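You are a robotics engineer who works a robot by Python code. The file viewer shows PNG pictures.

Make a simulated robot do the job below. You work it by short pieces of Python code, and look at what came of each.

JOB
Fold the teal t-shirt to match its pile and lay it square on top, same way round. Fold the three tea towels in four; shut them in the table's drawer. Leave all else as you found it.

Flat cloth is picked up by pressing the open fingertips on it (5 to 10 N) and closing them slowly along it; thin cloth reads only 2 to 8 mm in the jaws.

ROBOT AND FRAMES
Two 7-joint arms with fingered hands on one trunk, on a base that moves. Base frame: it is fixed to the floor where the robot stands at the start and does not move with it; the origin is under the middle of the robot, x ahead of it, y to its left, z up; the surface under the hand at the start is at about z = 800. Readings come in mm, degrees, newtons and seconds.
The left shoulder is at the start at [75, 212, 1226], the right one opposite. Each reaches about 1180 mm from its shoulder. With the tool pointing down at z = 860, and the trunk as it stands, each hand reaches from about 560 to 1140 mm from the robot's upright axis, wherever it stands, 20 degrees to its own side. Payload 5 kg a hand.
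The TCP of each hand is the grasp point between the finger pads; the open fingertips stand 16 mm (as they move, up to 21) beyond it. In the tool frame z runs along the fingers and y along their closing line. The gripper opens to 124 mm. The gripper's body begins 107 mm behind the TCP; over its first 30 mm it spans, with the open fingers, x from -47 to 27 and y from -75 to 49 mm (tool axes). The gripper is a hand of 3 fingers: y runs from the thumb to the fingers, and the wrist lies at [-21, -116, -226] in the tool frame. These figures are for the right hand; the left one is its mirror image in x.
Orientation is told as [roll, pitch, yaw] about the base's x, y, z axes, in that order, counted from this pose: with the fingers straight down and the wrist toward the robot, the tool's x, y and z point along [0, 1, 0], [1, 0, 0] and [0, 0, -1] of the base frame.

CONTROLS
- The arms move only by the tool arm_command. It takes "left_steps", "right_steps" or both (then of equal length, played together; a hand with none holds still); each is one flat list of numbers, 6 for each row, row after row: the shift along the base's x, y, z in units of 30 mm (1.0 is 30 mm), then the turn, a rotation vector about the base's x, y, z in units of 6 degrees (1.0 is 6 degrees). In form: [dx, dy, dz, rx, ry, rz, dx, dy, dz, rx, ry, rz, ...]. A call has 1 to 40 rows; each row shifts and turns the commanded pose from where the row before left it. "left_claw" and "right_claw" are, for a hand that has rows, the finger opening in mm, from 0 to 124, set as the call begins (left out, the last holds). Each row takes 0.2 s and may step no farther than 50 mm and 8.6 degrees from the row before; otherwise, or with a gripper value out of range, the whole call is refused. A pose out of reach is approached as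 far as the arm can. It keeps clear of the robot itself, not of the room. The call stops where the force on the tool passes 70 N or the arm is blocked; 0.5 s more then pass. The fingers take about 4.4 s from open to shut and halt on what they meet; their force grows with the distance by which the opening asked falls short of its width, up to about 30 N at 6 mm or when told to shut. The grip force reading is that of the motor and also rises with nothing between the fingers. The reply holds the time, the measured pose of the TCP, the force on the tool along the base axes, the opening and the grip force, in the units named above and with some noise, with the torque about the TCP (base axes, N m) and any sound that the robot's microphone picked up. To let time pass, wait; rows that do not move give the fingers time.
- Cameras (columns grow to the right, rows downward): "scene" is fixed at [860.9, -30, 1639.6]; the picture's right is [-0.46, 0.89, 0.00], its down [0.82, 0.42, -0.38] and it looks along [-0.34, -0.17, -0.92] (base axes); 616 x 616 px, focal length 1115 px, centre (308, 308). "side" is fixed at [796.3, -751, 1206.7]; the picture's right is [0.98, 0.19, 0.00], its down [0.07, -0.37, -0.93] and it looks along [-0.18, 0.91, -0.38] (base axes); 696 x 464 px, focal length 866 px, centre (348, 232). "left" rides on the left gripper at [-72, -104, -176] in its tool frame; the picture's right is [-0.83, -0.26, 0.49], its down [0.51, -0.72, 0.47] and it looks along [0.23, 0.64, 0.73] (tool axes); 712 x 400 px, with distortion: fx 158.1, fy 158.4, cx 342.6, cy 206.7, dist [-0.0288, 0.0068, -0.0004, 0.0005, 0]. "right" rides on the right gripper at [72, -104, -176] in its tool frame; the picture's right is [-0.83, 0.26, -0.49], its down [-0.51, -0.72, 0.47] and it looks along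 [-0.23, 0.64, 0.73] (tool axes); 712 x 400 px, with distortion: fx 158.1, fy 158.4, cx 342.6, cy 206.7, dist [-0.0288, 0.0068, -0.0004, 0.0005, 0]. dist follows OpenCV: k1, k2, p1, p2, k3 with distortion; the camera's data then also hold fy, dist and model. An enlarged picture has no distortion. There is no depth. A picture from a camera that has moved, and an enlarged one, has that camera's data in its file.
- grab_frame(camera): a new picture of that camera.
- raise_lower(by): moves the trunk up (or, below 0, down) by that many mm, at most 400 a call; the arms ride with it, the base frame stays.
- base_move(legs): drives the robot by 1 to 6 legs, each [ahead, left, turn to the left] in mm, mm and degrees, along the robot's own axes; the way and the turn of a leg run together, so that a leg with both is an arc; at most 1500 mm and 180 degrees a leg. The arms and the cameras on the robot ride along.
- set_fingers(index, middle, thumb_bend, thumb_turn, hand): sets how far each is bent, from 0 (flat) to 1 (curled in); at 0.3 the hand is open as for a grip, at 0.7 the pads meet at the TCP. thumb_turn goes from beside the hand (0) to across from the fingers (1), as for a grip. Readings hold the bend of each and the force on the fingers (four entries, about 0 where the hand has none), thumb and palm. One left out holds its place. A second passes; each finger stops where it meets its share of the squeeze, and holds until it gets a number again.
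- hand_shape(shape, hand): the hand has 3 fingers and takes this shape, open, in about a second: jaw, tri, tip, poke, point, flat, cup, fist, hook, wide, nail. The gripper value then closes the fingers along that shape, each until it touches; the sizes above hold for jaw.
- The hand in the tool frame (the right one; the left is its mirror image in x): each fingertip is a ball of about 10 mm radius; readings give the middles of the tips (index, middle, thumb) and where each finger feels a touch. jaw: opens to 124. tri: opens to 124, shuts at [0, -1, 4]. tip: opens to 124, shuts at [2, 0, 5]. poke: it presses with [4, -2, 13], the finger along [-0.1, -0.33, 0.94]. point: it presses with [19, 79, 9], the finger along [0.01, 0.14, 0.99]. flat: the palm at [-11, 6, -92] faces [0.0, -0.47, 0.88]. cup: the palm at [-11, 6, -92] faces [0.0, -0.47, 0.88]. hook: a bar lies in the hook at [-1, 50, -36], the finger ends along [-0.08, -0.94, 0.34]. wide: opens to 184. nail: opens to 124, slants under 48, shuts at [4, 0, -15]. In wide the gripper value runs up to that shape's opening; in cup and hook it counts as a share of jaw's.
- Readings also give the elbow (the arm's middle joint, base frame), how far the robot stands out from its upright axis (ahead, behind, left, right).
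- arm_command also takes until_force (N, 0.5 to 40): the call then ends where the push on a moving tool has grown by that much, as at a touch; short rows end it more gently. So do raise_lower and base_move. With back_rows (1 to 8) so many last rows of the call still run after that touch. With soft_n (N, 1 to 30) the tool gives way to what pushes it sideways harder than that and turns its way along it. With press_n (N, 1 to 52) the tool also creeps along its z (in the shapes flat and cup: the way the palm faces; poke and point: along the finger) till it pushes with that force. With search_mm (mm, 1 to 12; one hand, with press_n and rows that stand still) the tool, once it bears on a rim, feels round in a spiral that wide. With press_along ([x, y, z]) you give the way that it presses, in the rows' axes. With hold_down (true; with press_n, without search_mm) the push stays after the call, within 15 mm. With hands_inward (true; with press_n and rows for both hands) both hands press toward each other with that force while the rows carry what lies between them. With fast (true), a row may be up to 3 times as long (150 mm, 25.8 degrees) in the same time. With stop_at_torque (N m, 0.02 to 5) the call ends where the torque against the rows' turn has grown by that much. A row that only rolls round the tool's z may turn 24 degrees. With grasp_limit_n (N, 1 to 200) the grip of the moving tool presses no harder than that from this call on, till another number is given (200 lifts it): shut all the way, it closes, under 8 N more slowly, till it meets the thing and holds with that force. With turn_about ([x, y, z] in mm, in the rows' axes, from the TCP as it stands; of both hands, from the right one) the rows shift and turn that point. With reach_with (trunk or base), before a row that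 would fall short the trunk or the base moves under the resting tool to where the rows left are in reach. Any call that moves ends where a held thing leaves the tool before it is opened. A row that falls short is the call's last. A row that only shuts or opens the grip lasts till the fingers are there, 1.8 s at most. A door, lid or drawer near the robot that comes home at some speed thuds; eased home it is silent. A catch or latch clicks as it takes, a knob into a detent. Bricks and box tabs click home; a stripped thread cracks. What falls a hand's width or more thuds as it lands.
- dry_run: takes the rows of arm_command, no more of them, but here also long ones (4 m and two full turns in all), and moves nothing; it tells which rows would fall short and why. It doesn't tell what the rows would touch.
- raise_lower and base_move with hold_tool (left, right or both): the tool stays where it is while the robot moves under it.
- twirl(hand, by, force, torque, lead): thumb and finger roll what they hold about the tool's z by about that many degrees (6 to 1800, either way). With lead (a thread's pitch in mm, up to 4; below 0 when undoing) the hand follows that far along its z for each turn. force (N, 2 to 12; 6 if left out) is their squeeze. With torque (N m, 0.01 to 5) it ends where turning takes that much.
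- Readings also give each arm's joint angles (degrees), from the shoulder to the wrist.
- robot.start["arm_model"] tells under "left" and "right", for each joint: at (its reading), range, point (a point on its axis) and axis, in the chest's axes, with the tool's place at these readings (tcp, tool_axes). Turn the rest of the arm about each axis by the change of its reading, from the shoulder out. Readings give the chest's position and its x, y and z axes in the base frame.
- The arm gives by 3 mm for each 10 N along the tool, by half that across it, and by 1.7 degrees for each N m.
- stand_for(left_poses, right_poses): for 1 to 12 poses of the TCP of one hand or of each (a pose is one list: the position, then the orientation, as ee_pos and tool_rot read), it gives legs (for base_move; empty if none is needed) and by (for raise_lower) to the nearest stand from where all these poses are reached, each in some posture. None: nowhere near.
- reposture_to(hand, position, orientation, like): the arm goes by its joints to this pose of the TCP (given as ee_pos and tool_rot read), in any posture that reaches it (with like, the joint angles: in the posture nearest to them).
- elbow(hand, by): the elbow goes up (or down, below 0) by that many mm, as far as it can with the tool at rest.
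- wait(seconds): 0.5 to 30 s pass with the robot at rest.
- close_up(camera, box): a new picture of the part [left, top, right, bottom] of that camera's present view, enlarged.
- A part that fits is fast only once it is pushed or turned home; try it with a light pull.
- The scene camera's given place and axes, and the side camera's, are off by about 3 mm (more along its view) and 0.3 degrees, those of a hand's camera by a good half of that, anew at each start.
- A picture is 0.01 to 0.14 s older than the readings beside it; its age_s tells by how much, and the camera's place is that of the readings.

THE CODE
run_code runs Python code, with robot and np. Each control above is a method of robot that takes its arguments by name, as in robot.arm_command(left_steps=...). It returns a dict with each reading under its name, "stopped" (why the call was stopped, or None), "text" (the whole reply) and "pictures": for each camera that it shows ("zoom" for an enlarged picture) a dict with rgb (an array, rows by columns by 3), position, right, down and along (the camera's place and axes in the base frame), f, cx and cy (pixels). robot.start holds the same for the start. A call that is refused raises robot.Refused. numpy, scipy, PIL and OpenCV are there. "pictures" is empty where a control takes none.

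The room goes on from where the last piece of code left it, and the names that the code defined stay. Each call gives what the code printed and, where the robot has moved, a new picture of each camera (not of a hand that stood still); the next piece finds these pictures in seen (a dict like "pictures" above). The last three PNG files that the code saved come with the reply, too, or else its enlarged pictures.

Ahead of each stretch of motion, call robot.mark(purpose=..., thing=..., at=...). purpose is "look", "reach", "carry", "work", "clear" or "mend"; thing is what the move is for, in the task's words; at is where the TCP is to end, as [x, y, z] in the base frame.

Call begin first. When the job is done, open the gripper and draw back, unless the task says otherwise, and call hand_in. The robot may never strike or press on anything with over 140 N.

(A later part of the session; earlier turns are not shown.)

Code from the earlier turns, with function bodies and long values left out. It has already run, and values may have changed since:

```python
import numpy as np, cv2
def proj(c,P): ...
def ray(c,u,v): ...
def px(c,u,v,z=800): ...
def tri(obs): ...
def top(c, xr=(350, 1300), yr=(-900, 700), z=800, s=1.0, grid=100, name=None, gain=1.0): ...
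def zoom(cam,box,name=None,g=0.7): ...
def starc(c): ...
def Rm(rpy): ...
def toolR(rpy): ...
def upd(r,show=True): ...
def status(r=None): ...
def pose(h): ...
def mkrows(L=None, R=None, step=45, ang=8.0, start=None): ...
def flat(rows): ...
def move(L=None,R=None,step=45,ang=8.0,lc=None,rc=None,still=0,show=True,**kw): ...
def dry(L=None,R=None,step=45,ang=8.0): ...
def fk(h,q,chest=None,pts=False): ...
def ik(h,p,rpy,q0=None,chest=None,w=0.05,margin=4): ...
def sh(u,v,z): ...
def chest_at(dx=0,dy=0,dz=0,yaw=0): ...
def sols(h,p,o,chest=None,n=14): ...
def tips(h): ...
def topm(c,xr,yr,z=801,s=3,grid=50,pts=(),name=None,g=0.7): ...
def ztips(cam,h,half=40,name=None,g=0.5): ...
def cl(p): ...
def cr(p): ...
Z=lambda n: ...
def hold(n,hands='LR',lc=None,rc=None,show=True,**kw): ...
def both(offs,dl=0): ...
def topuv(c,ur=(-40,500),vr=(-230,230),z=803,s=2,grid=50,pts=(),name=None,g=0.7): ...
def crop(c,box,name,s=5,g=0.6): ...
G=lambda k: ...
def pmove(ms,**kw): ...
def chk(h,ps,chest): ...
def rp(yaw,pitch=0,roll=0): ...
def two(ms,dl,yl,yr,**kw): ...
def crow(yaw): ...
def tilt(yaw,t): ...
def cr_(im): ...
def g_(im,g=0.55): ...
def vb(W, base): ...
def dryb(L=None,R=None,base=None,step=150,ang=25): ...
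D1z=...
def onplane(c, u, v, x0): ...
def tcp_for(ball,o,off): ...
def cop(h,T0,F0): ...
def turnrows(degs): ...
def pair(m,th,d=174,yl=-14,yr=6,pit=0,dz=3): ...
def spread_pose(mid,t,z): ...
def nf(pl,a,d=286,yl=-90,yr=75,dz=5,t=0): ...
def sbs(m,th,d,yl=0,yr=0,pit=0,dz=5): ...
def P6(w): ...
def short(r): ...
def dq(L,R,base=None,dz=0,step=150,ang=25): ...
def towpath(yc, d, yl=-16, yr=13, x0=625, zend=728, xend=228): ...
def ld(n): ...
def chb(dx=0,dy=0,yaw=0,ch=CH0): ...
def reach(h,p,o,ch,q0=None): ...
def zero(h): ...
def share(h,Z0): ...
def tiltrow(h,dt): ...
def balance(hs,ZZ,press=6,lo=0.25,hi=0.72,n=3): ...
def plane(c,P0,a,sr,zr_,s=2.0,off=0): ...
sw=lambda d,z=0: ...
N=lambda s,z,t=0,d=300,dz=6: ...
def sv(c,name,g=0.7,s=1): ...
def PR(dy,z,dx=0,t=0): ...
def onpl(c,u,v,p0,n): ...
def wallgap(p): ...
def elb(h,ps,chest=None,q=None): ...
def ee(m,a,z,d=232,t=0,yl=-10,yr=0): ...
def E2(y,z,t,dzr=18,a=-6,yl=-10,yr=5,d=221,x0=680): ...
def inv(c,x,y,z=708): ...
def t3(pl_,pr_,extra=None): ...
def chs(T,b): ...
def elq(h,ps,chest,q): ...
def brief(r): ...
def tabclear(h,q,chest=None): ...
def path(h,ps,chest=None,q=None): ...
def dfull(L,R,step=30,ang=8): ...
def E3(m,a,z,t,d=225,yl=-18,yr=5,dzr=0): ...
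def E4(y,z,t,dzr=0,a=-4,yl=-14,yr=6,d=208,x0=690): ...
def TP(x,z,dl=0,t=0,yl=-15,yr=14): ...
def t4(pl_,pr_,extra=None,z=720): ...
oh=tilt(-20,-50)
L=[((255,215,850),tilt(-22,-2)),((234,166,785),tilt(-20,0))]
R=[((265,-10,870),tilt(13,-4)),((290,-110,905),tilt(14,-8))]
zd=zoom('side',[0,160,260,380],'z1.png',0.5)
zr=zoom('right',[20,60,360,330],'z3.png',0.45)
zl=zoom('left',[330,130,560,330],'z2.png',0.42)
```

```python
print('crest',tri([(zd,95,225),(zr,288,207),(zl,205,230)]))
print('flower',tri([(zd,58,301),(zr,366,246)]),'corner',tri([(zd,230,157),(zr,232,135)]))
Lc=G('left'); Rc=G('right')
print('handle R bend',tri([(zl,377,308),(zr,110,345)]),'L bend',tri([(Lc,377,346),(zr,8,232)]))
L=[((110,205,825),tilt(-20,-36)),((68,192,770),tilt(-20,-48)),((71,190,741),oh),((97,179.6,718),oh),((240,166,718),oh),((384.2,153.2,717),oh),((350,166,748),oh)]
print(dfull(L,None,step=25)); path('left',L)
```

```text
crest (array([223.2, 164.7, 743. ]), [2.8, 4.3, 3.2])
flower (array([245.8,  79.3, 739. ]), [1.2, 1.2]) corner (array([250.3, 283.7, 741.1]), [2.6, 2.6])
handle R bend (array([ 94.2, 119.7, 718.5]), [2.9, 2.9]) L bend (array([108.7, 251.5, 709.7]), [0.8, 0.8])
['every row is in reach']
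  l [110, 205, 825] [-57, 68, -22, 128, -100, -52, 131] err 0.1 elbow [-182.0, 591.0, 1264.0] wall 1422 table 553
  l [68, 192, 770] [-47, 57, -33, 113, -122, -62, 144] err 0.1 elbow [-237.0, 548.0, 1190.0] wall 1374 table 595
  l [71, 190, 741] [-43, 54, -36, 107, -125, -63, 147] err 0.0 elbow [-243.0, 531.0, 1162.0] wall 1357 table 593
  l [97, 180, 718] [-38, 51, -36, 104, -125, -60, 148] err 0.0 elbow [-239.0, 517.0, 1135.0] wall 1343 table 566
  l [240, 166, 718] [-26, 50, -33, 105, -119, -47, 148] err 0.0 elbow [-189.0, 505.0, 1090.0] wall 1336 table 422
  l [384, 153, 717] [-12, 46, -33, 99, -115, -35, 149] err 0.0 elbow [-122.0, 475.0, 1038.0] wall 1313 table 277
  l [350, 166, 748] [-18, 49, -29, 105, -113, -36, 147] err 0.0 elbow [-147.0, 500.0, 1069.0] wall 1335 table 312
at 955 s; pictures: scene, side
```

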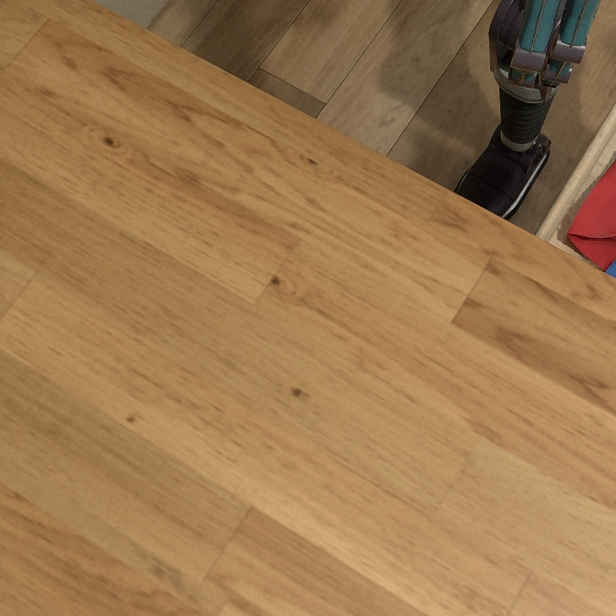

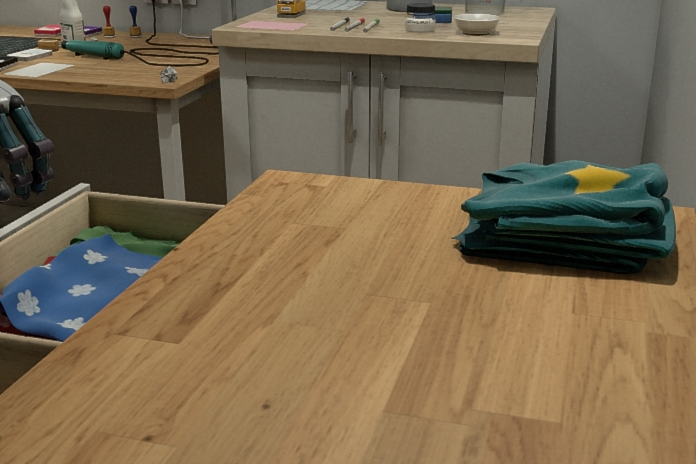

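```python
move(L[:3],None,step=25,ang=6,show=False)
move([((98,179.6,717),oh)],None,step=9,until_force=6)
zl=zoom('left',[280,150,480,330],'z2.png',0.42)
zr=zoom('right',[0,150,220,380],'z3.png',0.45)
```

```text
>> ["left joints allow a turn about the tool's z of: [160.0, -70.0]", 'stops so far: 1']
t 959.3 stopped: None
  L [95.6, 180.0, 717.7] [0.1, -50.4, -20.2] F [-5.0, 0.4, 3.4] open 32.9 grip 0.1 ff [0.0, 4.8, 0.1, 0.0, 0.0, 0.0] q [-41, 48, -31, 104, -130, -57, 152]
  R [288.8, -109.5, 905.4] [0.0, -8.0, 14.1] F [-0.7, -0.5, 0.3] open 50.0 grip 0.1 ff [0.0, 0.0, 0.1, 0.1, 0.1, 0.0] q [41, 42, -80, 139, -1, -82, 68]
  >> ["left joints allow a turn about the tool's z of: [160.0, -240.0]", 'stops so far: 1']
at 960 s; pictures: scene, left, side, z2.png, z3.png
```

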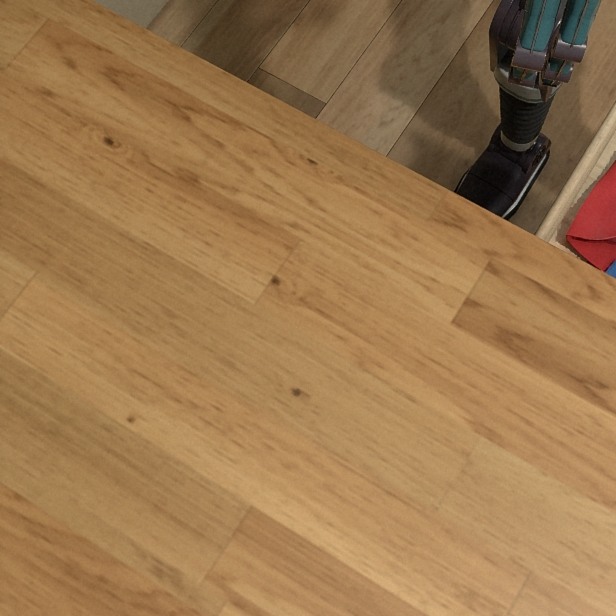

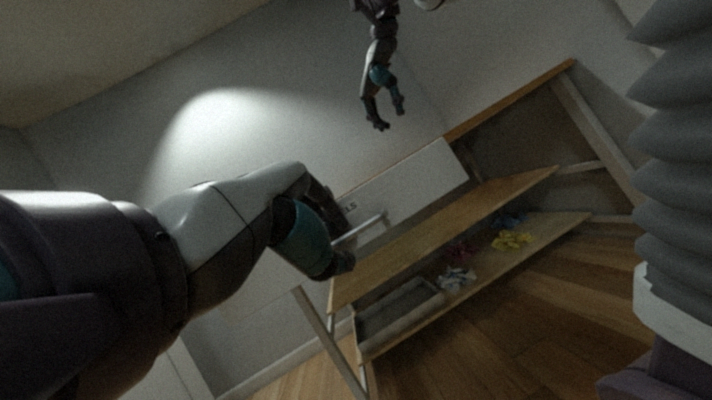

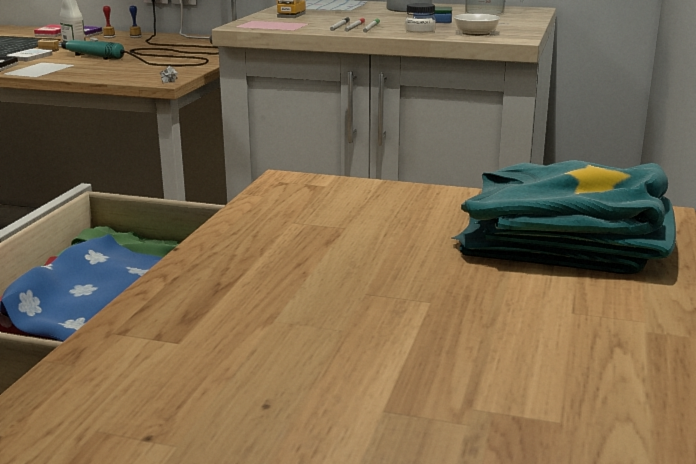

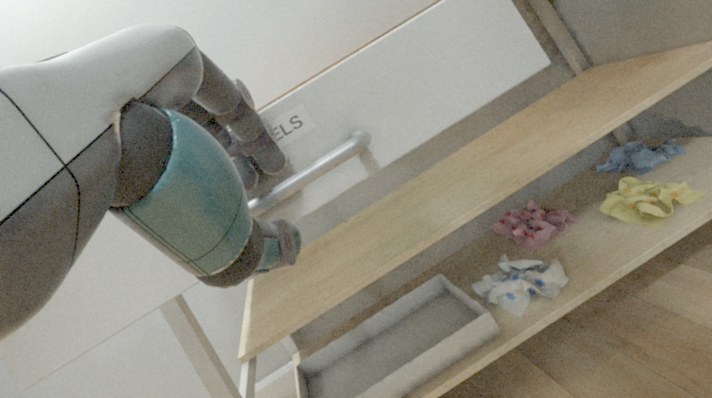

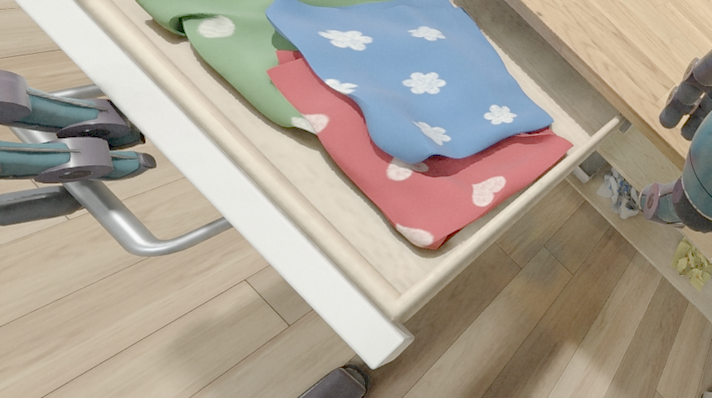

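```python
status()
print(pose('left') if True else None)
from PIL import Image
for c in ['scene','right','left']:
    p=robot.grab_frame(camera=c)['pictures'][c]
    Image.fromarray(p['rgb']).save(f'/tmp/now_{c}.png')
```

```text
t 959.3 stopped: None
  L [95.6, 180.0, 717.7] [0.1, -50.4, -20.2] F [-5.0, 0.4, 3.4] open 32.9 grip 0.1 ff [0.0, 4.8, 0.1, 0.0, 0.0, 0.0] q [-41, 48, -31, 104, -130, -57, 152]
  R [288.8, -109.5, 905.4] [0.0, -8.0, 14.1] F [-0.7, -0.5, 0.3] open 50.0 grip 0.1 ff [0.0, 0.0, 0.1, 0.1, 0.1, 0.0] q [41, 42, -80, 139, -1, -82, 68]
(array([ 95.6, 180. , 717.7]), array([  0.1, -50.4, -20.2]))
at 960 s; pictures: now_scene.png, now_right.png, now_left.png
```

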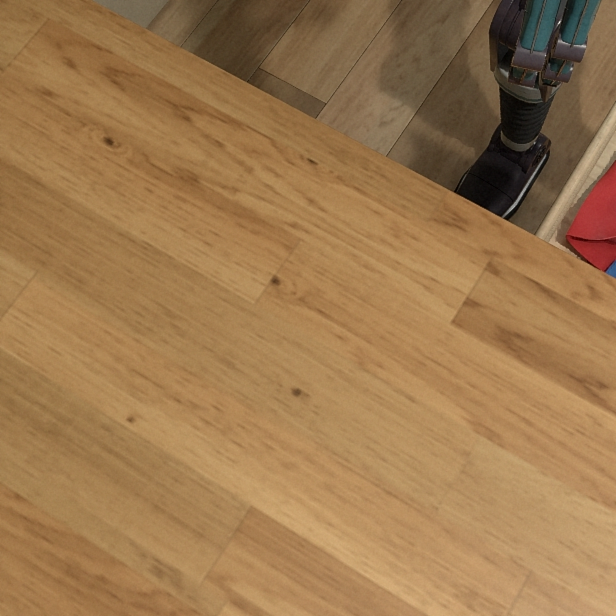

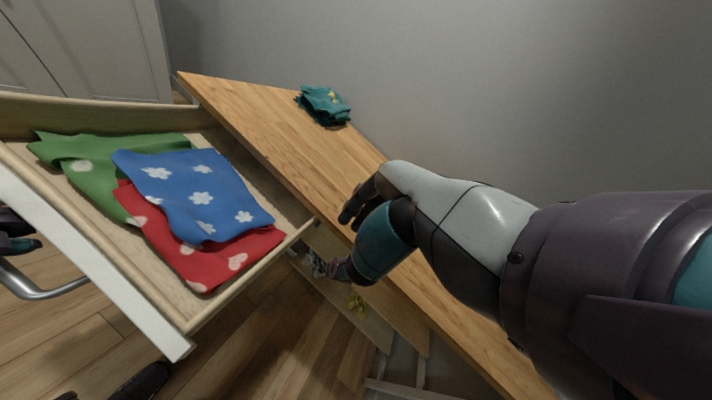

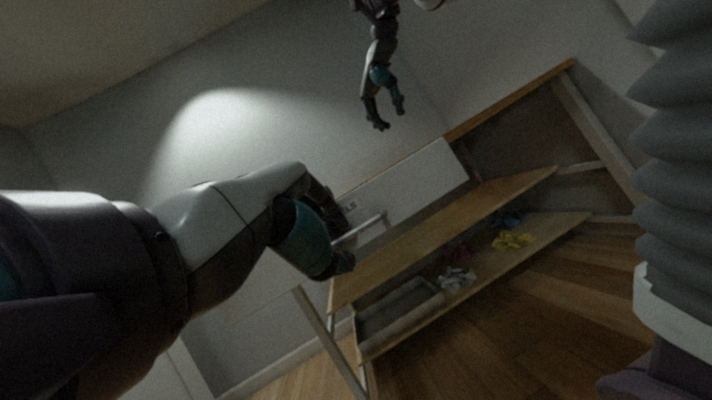

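```python
robot.mark(purpose='work',thing='drawer',at=[384,153,717])
r=hold(6,'L',lc=0,grasp_limit_n=15)
p,o=pose('left')
d=np.array([0.995,-0.092,0]); d/=np.linalg.norm(d)
rows=[]
for s in [8,14,20,22,22,22,22,22,20,16,12]:
    rows+=list(d*s/30)+[0,0,0]
r=upd(robot.arm_command(left_steps=rows,soft_n=8),True)
print(r['text'][-600:])
```

```text
t 963.2 stopped: None
  L [98.3, 179.8, 716.5] [-0.1, -50.0, -20.1] F [1.7, -0.6, 1.2] open 4.6 grip 10.0 ff [5.7, 4.5, 0.0, 0.0, 8.9, 0.1] q [-41, 48, -31, 104, -129, -57, 152]
  R [289.3, -109.6, 905.0] [0.0, -8.0, 14.1] F [-0.5, -0.6, 0.5] open 50.0 grip 0.0 ff [0.0, 0.1, 0.0, 0.0, 0.0, 0.0] q [41, 42, -80, 139, -1, -82, 68]
  >> ['stops so far: 1']
t 965.9 stopped: None
  L [294.8, 162.0, 712.6] [-0.2, -49.9, -20.1] F [-3.3, 0.8, -2.4] open 4.9 grip 15.2 ff [4.1, 0.0, 0.0, 0.0, 13.0, 0.1] q [-22, 47, -31, 102, -120, -41, 150]
  R [289.7, -109.3, 905.2] [-0.1, -8.0, 14.1] F [-0.7, -0.5, 0.5] open 50.0 grip 0.0 ff [0.0, 0.1, 0.0, 0.1, 0.0, 0.1] q [41, 42, -80, 139, -1, -82, 68]
bend: [0.54, 0.54, 0.54, 1.0]
right_finger forces: [0.0, 0.1, 0.0, 0.1, 0.0, 0.1]
right_fingertips: [[8.1, 33.9, 4.6], [-14.3, 35.2, 4.2], [0.6, -36.5, 3.8]]
right_joint angles: [41.1, 42.5, -79.7, 139.2, -0.9, -82.2, 67.9]
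right_elbow: [74.0, -599.0, 1066.1]
left joints allow a turn about the tool's z of: [190.0, -180.0]
trunk travel left (down, up): [-559.0, 4.0]
robot x, y, heading: [-94.2, -71.5, -5.6]
stands out: [460.0, 260.0, 650.0, 590.0]
chest position: [-108.2, -69.5, 1378.8]
chest axes: [[0.9864, -0.096, -0.1331], [0.0968, 0.9953, -0.0004], [0.1325, -0.0125, 0.9911]]
stops so far: 1
at 966 s; pictures: scene, left, side
```

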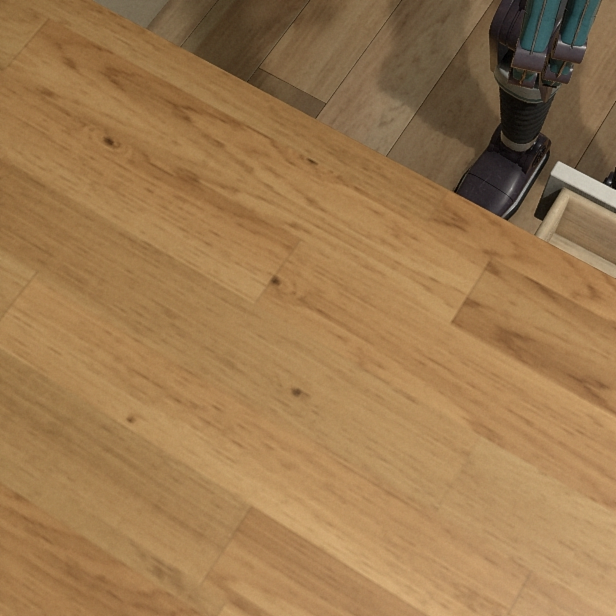

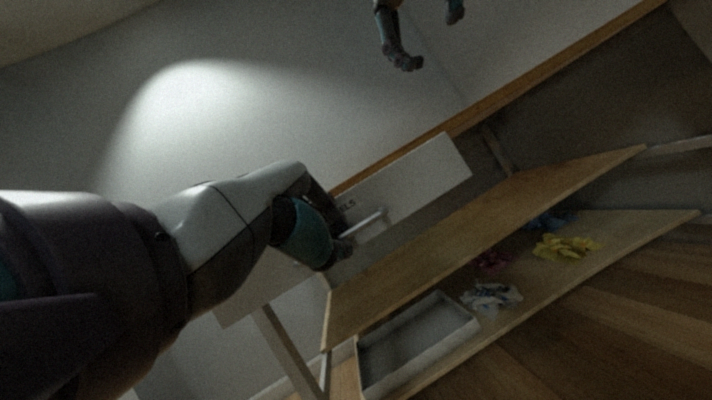

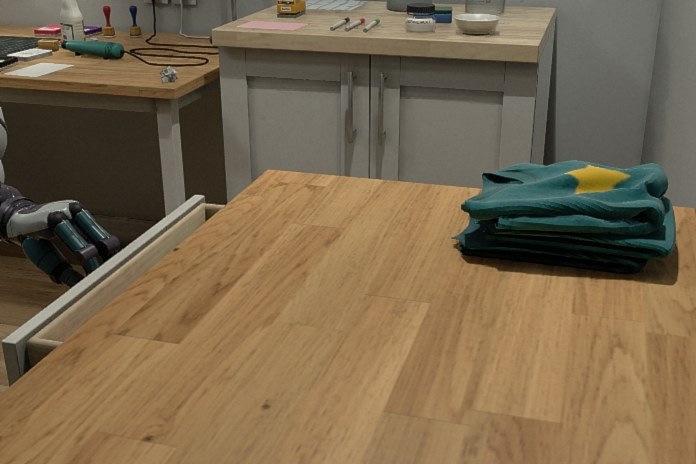

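```python
z=robot.close_up(camera='right',box=[40,60,360,300])['pictures']['zoom']
Image.fromarray(z['rgb']).save('/tmp/z1.png')
```

```text
at 966 s; pictures: z1.png
```

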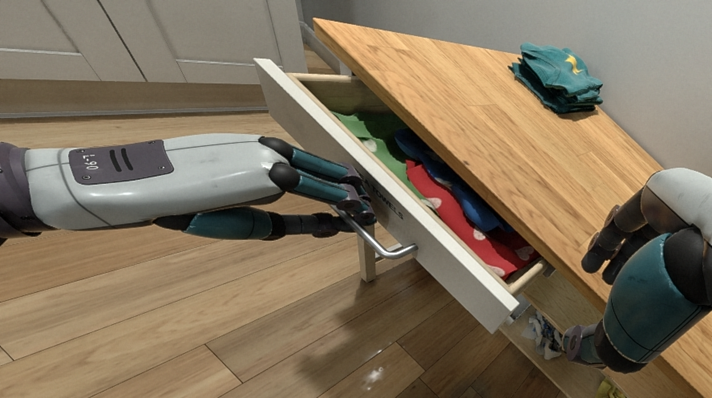

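```python
rows=[]
for s in [12,16,16,12,8]:
    rows+=list(d*s/30)+[0,0,0]
r=upd(robot.arm_command(left_steps=rows,soft_n=8),True)
rows=[]
for s in [4,4,4,3,3,3,2,2,2,2,2,2,2,2]:
    rows+=list(d*s/30)+[0,0,0]
r=upd(robot.arm_command(left_steps=rows,until_force=7),True)
print([l for l in r['text'].split('\n') if 'sound' in l or 'stop' in l or 'heard' in l])
```

```text
t 967.5 stopped: None
  L [358.0, 155.8, 712.0] [-0.2, -49.8, -20.1] F [-4.1, 1.1, -3.0] open 4.9 grip 15.3 ff [3.6, 0.0, 0.0, 0.0, 13.4, 0.0] q [-15, 46, -32, 99, -118, -36, 151]
  R [289.4, -109.3, 905.0] [-0.1, -8.0, 14.1] F [-0.7, -0.6, 0.4] open 50.0 grip 0.0 ff [0.0, 0.0, 0.0, 0.0, 0.1, 0.1] q [41, 42, -80, 139, -1, -82, 68]
t 970.9 stopped: None
  L [393.3, 151.9, 712.1] [-0.1, -49.8, -20.3] F [-8.4, 1.6, -4.5] open 4.6 grip 14.7 ff [1.3, 0.3, 0.0, 0.1, 14.3, 0.0] q [-11, 45, -32, 97, -117, -34, 151]
  R [289.3, -109.3, 905.3] [-0.1, -8.0, 14.1] F [-0.6, -0.6, 0.4] open 50.0 grip 0.1 ff [0.0, 0.1, 0.1, 0.1, 0.1, 0.0] q [41, 42, -80, 139, -1, -82, 68]
['stops so far: 1']
at 971 s; pictures: scene, left, side
```

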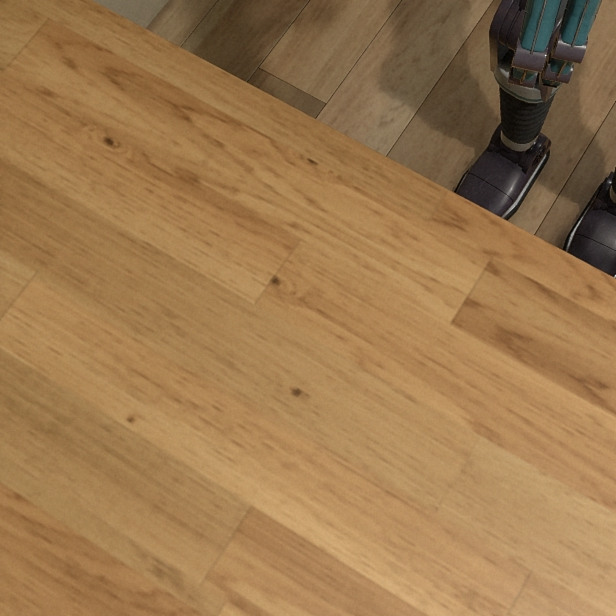

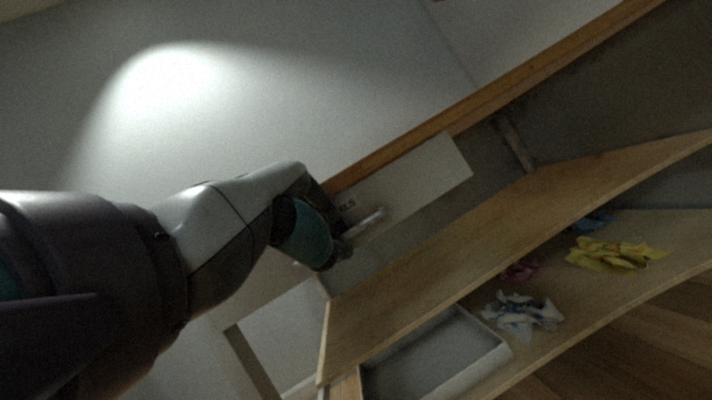

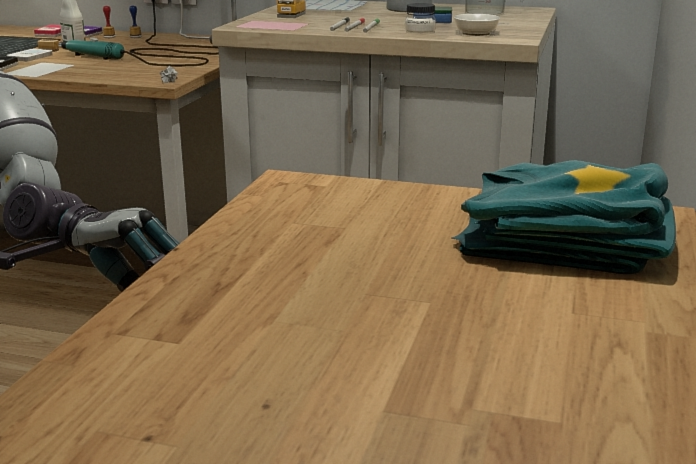

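```python
z=robot.close_up(camera='right',box=[130,70,370,290])['pictures']['zoom']
Image.fromarray(z['rgb']).save('/tmp/z1.png'); zr=z
z=robot.close_up(camera='left',box=[200,80,560,340])['pictures']['zoom']
im=np.clip((z['rgb']/255.)**0.6*255,0,255).astype(np.uint8)
Image.fromarray(im).save('/tmp/z2.png'); zl=z
print(tips('left'))
print(r['text'])
import glob,os
fs=sorted(glob.glob('/tmp/*.png'),key=os.path.getmtime); print(len(fs),fs[:60])
```

```text
[[395.90650172 142.93487535 715.13029517]
 [402.06008127 165.82052254 711.72579646]
 [387.55598119 152.73916882 700.27113515]]
time: 970.9
left_ee_pos: [393.3, 151.9, 712.1]
left_tool_rot: [-0.1, -49.8, -20.3]
left_contact_force: [-8.4, 1.6, -4.5]
left_torque: [0.07, 0.05, 0.07]
left_opening: 4.6
left_finger_force: 14.7
left_shape: jaw
left_bend: [0.72, 0.72, 0.67, 1.0]
left_finger forces: [1.3, 0.3, 0.0, 0.1, 14.3, 0.0]
left_fingertips: [[-7.5, 5.9, 2.3], [16.1, 1.9, 2.8], [-1.2, -12.7, 3.3]]
left_touch: [[-10.7, 1.1, -4.5], -, [-0.9, -10.2, -8.1]]
left_joint angles: [-10.6, 44.8, -32.4, 97.3, -117.0, -33.9, 150.9]
left_elbow: [-119.0, 469.0, 1031.1]
right_ee_pos: [289.3, -109.3, 905.3]
right_tool_rot: [-0.1, -8.0, 14.1]
right_contact_force: [-0.6, -0.6, 0.4]
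right_torque: [0.07, -0.04, 0.02]
right_opening: 50.0
right_finger_force: 0.1
right_shape: jaw
right_bend: [0.54, 0.54, 0.54, 1.0]
right_finger forces: [0.0, 0.1, 0.1, 0.1, 0.1, 0.0]
right_fingertips: [[8.1, 33.9, 4.6], [-14.3, 35.2, 4.2], [0.6, -36.5, 3.8]]
right_joint angles: [41.1, 42.5, -79.7, 139.2, -0.9, -82.2, 67.9]
right_elbow: [73.8, -598.9, 1065.9]
left joints allow a turn about the tool's z of: [230.0, -130.0]
trunk travel left (down, up): [-559.0, 4.0]
robot x, y, heading: [-94.3, -71.5, -5.6]
stands out: [500.0, 260.0, 640.0, 590.0]
chest position: [-108.7, -69.4, 1378.7]
chest axes: [[0.9865, -0.0959, -0.133], [0.0967, 0.9953, -0.0004], [0.1325, -0.0125, 0.9911]]
stops so far: 1
9 ['/tmp/now_side.png', '/tmp/a.png', '/tmp/b.png', '/tmp/c.png', '/tmp/now_scene.png', '/tmp/now_right.png', '/tmp/now_left.png', '/tmp/z1.png', '/tmp/z2.png']
at 971 s; pictures: z1.png, z2.png
```

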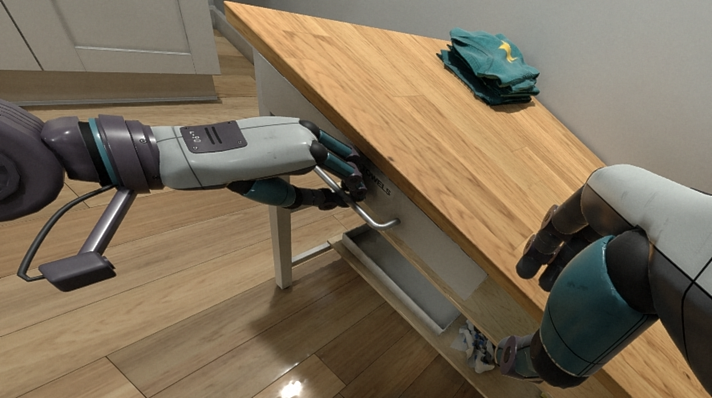

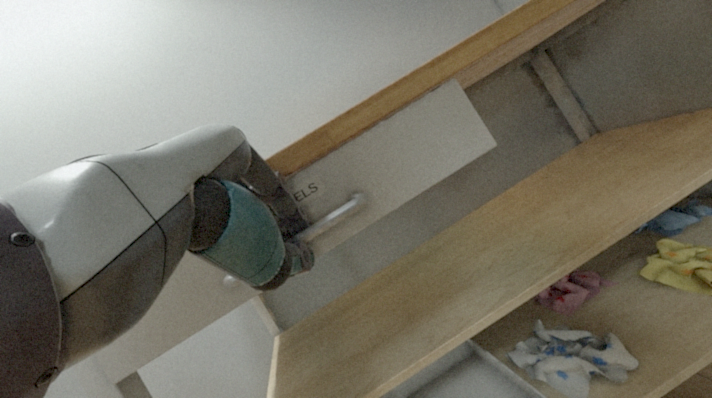

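```python
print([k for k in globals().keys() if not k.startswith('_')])
for c in ['left','right']:
    p=robot.start['pictures'][c]
    print(c,p['position'],p['along'])
    Image.fromarray(np.clip((p['rgb']/255.)**0.7*255,0,255).astype(np.uint8)).resize((1424,800),Image.LANCZOS).save(f'/tmp/s_{c}.png')
```

```text
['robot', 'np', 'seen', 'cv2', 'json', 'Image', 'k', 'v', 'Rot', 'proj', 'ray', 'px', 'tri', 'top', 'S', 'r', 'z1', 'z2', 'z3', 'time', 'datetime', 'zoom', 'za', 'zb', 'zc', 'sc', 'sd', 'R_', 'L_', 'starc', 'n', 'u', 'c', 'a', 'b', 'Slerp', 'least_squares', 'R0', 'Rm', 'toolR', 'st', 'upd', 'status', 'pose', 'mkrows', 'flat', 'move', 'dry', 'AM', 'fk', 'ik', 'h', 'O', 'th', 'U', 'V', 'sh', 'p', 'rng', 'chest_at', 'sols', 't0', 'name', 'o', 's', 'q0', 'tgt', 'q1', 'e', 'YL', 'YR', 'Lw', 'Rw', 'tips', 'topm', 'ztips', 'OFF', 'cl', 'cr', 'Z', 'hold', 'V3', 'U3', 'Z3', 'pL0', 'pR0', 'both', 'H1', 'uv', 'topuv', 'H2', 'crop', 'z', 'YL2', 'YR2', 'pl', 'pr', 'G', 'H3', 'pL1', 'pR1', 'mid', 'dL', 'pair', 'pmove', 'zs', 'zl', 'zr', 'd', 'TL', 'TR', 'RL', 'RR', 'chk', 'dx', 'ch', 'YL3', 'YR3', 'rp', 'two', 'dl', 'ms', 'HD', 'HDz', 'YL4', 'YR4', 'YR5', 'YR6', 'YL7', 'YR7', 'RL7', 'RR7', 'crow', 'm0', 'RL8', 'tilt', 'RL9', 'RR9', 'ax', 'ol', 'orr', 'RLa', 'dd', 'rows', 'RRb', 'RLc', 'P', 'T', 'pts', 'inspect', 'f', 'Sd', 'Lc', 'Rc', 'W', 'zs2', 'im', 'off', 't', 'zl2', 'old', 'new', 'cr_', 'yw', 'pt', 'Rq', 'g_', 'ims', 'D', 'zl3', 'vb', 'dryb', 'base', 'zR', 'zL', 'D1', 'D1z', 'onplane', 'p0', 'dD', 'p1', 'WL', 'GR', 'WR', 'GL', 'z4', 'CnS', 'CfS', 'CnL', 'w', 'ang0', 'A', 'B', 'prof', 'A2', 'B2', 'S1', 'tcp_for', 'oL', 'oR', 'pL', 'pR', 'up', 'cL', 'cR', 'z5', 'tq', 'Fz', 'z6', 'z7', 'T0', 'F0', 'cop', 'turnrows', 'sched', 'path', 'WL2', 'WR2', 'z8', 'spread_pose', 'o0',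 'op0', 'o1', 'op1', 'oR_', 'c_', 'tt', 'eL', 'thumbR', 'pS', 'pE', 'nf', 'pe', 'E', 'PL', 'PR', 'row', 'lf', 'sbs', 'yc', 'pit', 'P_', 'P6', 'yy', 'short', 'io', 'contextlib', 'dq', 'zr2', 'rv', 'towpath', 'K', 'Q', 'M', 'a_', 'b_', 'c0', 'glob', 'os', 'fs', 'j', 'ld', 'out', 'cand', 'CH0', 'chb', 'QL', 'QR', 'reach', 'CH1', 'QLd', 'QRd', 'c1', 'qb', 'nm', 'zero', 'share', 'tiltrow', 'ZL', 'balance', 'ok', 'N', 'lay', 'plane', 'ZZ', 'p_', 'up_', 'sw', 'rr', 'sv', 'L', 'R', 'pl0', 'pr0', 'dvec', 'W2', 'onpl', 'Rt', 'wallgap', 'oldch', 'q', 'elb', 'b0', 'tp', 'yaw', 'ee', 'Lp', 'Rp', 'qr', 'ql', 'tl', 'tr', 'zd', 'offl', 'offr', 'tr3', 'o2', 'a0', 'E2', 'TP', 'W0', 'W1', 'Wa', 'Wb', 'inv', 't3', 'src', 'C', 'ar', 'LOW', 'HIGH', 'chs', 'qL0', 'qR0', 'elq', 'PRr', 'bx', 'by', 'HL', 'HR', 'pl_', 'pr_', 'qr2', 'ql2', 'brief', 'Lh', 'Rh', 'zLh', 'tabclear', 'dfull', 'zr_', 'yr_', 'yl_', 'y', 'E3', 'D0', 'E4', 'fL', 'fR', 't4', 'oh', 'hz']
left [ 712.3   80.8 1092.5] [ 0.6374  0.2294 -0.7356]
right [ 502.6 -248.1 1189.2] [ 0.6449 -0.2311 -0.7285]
at 971 s; pictures: s_left.png, s_right.png
```

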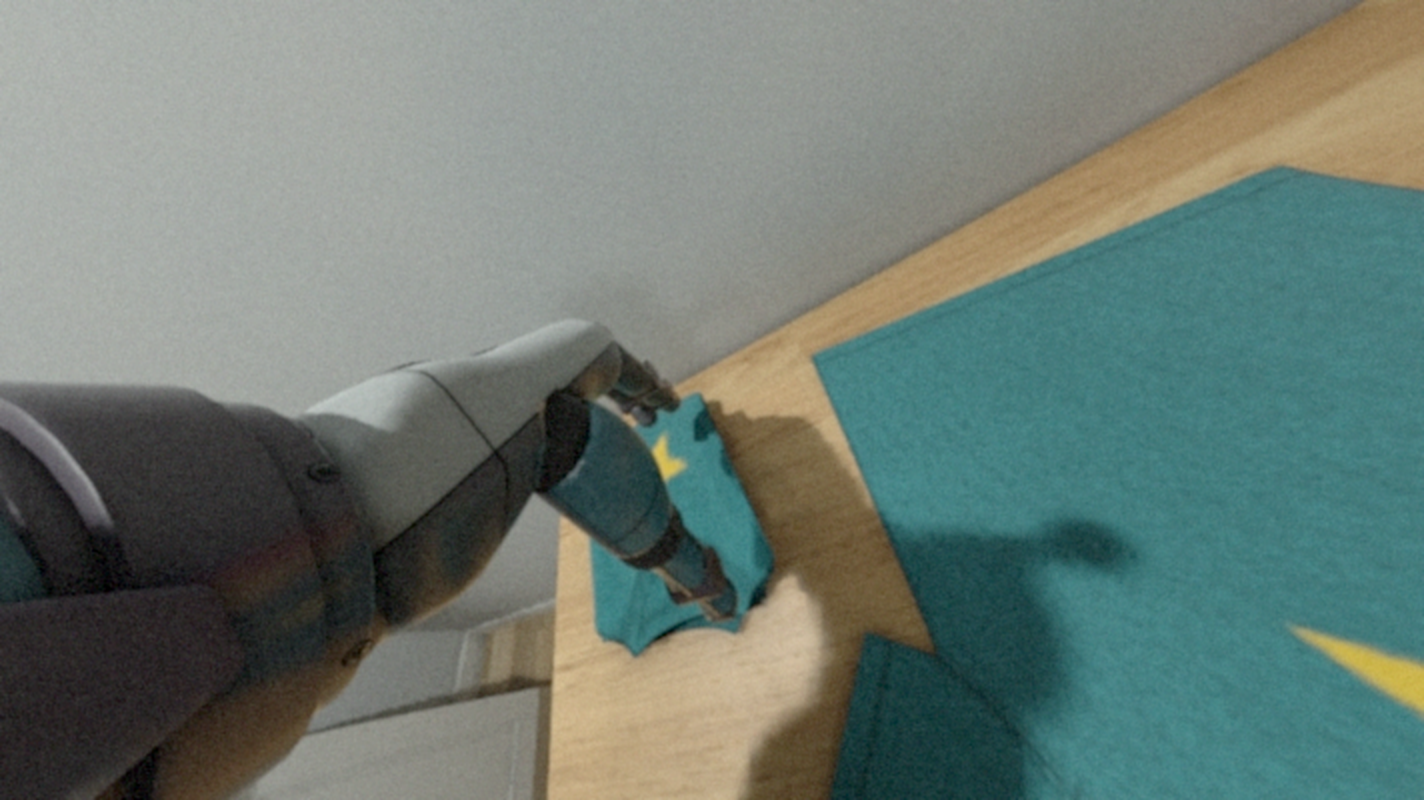

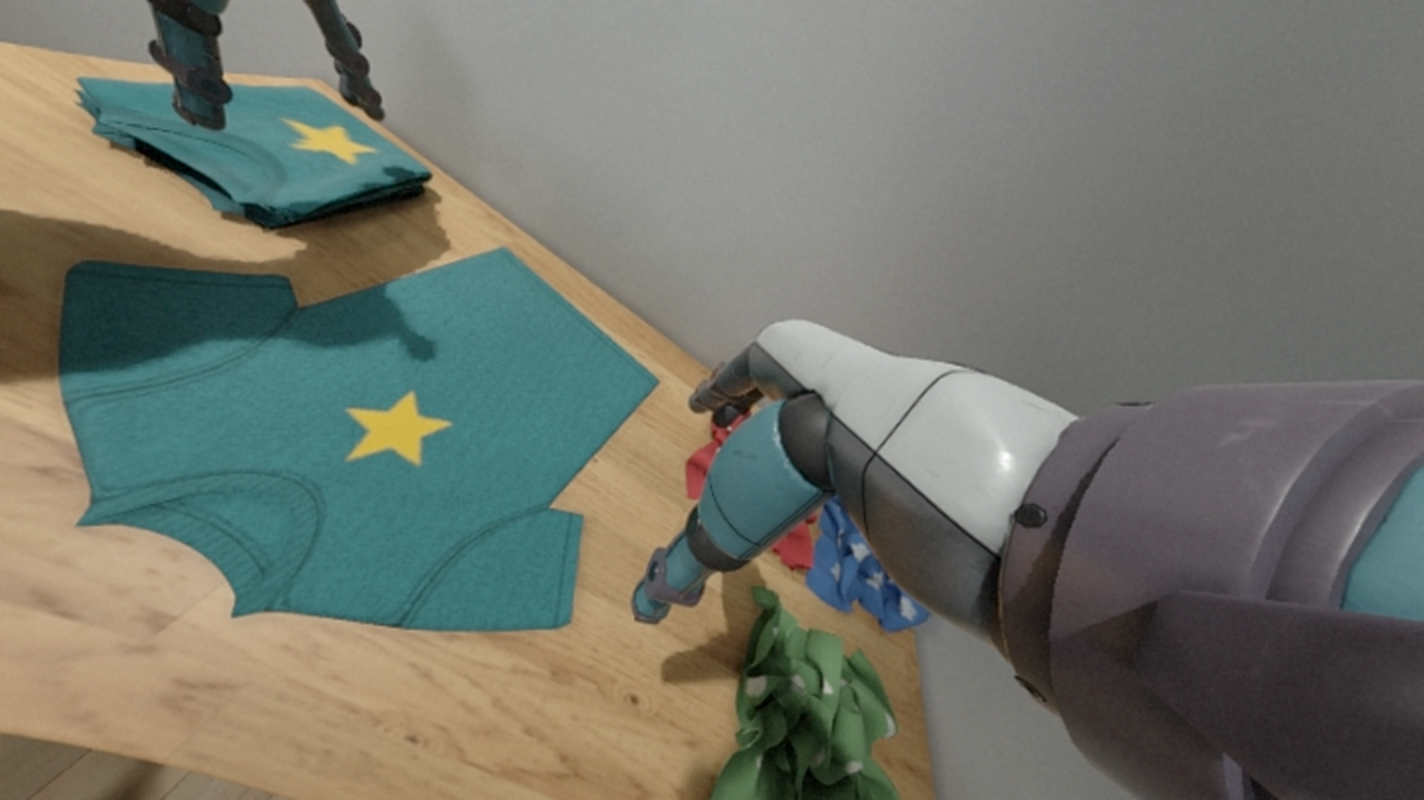

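```python
cams=[]
def walk(n,v,dep=0):
    if isinstance(v,dict):
        if 'rgb' in v and 'position' in v: cams.append((n,v))
        elif dep<2:
            for k_,v_ in v.items(): walk(n+'.'+str(k_),v_,dep+1)
for n_,v_ in list(globals().items()):
    if n_ in('cams',): continue
    walk(n_,v_)
for n_,v_ in cams: print(n_,np.round(v_['position']),np.round(v_['along'],2),v_['rgb'].shape)
```

```text
seen.scene [ 861.  -30. 1640.] [-0.34 -0.17 -0.92] (616, 616, 3)
seen.right [ 148.  -70. 1065.] [ 0.77 -0.05 -0.63] (400, 712, 3)
seen.left [179. 155. 746.] [ 0.99 -0.12  0.02] (400, 712, 3)
seen.side [ 796. -751. 1207.] [-0.18  0.91 -0.38] (464, 696, 3)
S [ 861.  -30. 1640.] [-0.34 -0.17 -0.92] (616, 616, 3)
z1 [ 576. -274. 1071.] [ 0.6  -0.33 -0.73] (398, 712, 3)
z2 [ 713. -217.  982.] [ 0.79  0.04 -0.61] (398, 712, 3)
z3 [ 721. -300.  980.] [ 0.79  0.04 -0.61] (398, 712, 3)
za [ 503. -248. 1189.] [ 0.64 -0.23 -0.73] (398, 712, 3)
zb [ 796. -751. 1207.] [-0.18  0.91 -0.38] (464, 696, 3)
zc [ 861.  -30. 1640.] [-0.34 -0.17 -0.92] (616, 616, 3)
sc [ 861.  -30. 1640.] [-0.34 -0.17 -0.92] (616, 616, 3)
sd [ 796. -751. 1207.] [-0.18  0.91 -0.38] (464, 696, 3)
R_ [ 503. -248. 1189.] [ 0.64 -0.23 -0.73] (400, 712, 3)
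p [ 503. -248. 1189.] [ 0.64 -0.23 -0.73] (400, 712, 3)
H1.scene [ 861.  -30. 1640.] [-0.34 -0.17 -0.92] (616, 616, 3)
H1.right [ 780. -260. 1168.] [ 0.35  0.58 -0.73] (400, 712, 3)
H1.left [ 462.    8. 1164.] [ 0.1  -0.67 -0.73] (400, 712, 3)
H1.side [ 796. -751. 1207.] [-0.18  0.91 -0.38] (464, 696, 3)
H2.scene [ 861.  -30. 1640.] [-0.34 -0.17 -0.92] (616, 616, 3)
H2.right [ 818.  -53. 1144.] [ 0.36  0.58 -0.73] (400, 712, 3)
H2.left [ 504.  220. 1138.] [ 0.1  -0.68 -0.73] (400, 712, 3)
H2.side [ 796. -751. 1207.] [-0.18  0.91 -0.38] (464, 696, 3)
z [179. 155. 746.] [ 0.99 -0.12  0.02] (398, 712, 3)
H3.left [ 588.   37. 1239.] [ 0.66 -0.18 -0.73] (400, 712, 3)
H3.right [ 575.  -32. 1244.] [ 0.67 -0.07 -0.74] (400, 712, 3)
H3.side [ 796. -751. 1207.] [-0.18  0.91 -0.38] (464, 696, 3)
H3.scene [ 861.  -30. 1640.] [-0.34 -0.17 -0.92] (616, 616, 3)
zs [ 861.  -30. 1640.] [-0.34 -0.17 -0.92] (616, 616, 3)
zl [179. 155. 746.] [ 0.99 -0.12  0.02] (398, 712, 3)
zr [ 148.  -70. 1065.] [ 0.77 -0.05 -0.63] (398, 712, 3)
HD.left [ 356.  -15. 1004.] [ 0.68  0.04 -0.73] (400, 712, 3)
HD.right [ 350.  -89. 1009.] [ 0.67 -0.16 -0.73] (400, 712, 3)
HDz.right [ 350.  -89. 1009.] [ 0.67 -0.16 -0.73] (398, 712, 3)
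HDz.left [ 356.  -15. 1004.] [ 0.68  0.04 -0.73] (398, 712, 3)
Sd [ 796. -751. 1207.] [-0.18  0.91 -0.38] (464, 696, 3)
Lc [  7. 176. 971.] [ 0.86 -0.07 -0.5 ] (400, 712, 3)
Rc [ 148.  -71. 1065.] [ 0.77 -0.05 -0.64] (400, 712, 3)
zs2 [ 796. -751. 1207.] [-0.18  0.91 -0.38] (464, 696, 3)
zl2 [ 455.  -20. 1222.] [ 0.2  -0.65 -0.73] (398, 712, 3)
D [ 796. -751. 1207.] [-0.18  0.91 -0.38] (464, 696, 3)
zl3 [ 645.  322. 1173.] [ 0.62 -0.39 -0.68] (398, 712, 3)
zR [ 350.  -89. 1009.] [ 0.67 -0.16 -0.73] (398, 712, 3)
zL [ 356.  -15. 1004.] [ 0.68  0.04 -0.73] (398, 712, 3)
D1 [135. 208. 827.] [ 0.96 -0.29  0.02] (400, 712, 3)
D1z [135. 208. 827.] [ 0.96 -0.29  0.02] (398, 712, 3)
GR [ 611. -149. 1056.] [ 0.34  0.59 -0.73] (400, 712, 3)
GL [ 331. -160. 1207.] [ 0.28 -0.62 -0.73] (400, 712, 3)
z4 [ 586. -226.  992.] [ 0.68 -0.1  -0.73] (398, 712, 3)
S1 [ 861.  -30. 1640.] [-0.34 -0.17 -0.92] (616, 616, 3)
z5 [ 577. -224. 1057.] [ 0.68 -0.1  -0.73] (398, 712, 3)
z6 [ 622. -160.  988.] [ 0.69  0.05 -0.72] (398, 712, 3)
z7 [ 796. -751. 1207.] [-0.18  0.91 -0.38] (464, 696, 3)
z8 [ 580. -112. 1276.] [ 0.84  0.01 -0.54] (398, 712, 3)
lf [460.  51. 992.] [ 0.15 -0.67 -0.73] (400, 712, 3)
zr2 [ 732. -114. 1175.] [ 0.33  0.6  -0.73] (398, 712, 3)
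c0 [112. 191. 907.] [ 0.67 -0.14 -0.73] (400, 712, 3)
zd [ 796. -751. 1207.] [-0.18  0.91 -0.38] (464, 696, 3)
Lh [ 537. -554. 1216.] [ 0.66 -0.18 -0.73] (400, 712, 3)
Rh [ 686. -548. 1222.] [ 0.65 -0.21 -0.73] (400, 712, 3)
zLh [ 537. -554. 1216.] [ 0.66 -0.18 -0.73] (398, 712, 3)
D0 [ 796. -751. 1207.] [-0.18  0.91 -0.38] (464, 696, 3)
at 971 s; pictures: none, as the robot has not moved
```

```python
def sv_(c,name,g=0.6,k=2):
    im=np.clip((c['rgb']/255.)**g*255,0,255).astype(np.uint8)
    Image.fromarray(im).resize((im.shape[1]*k,im.shape[0]*k),Image.LANCZOS).save(name)
sv_(D1z,'/tmp/a.png'); sv_(zl,'/tmp/b.png'); sv_(zr,'/tmp/c.png',0.8)
```

```text
at 971 s; pictures: a.png, b.png, c.png
```

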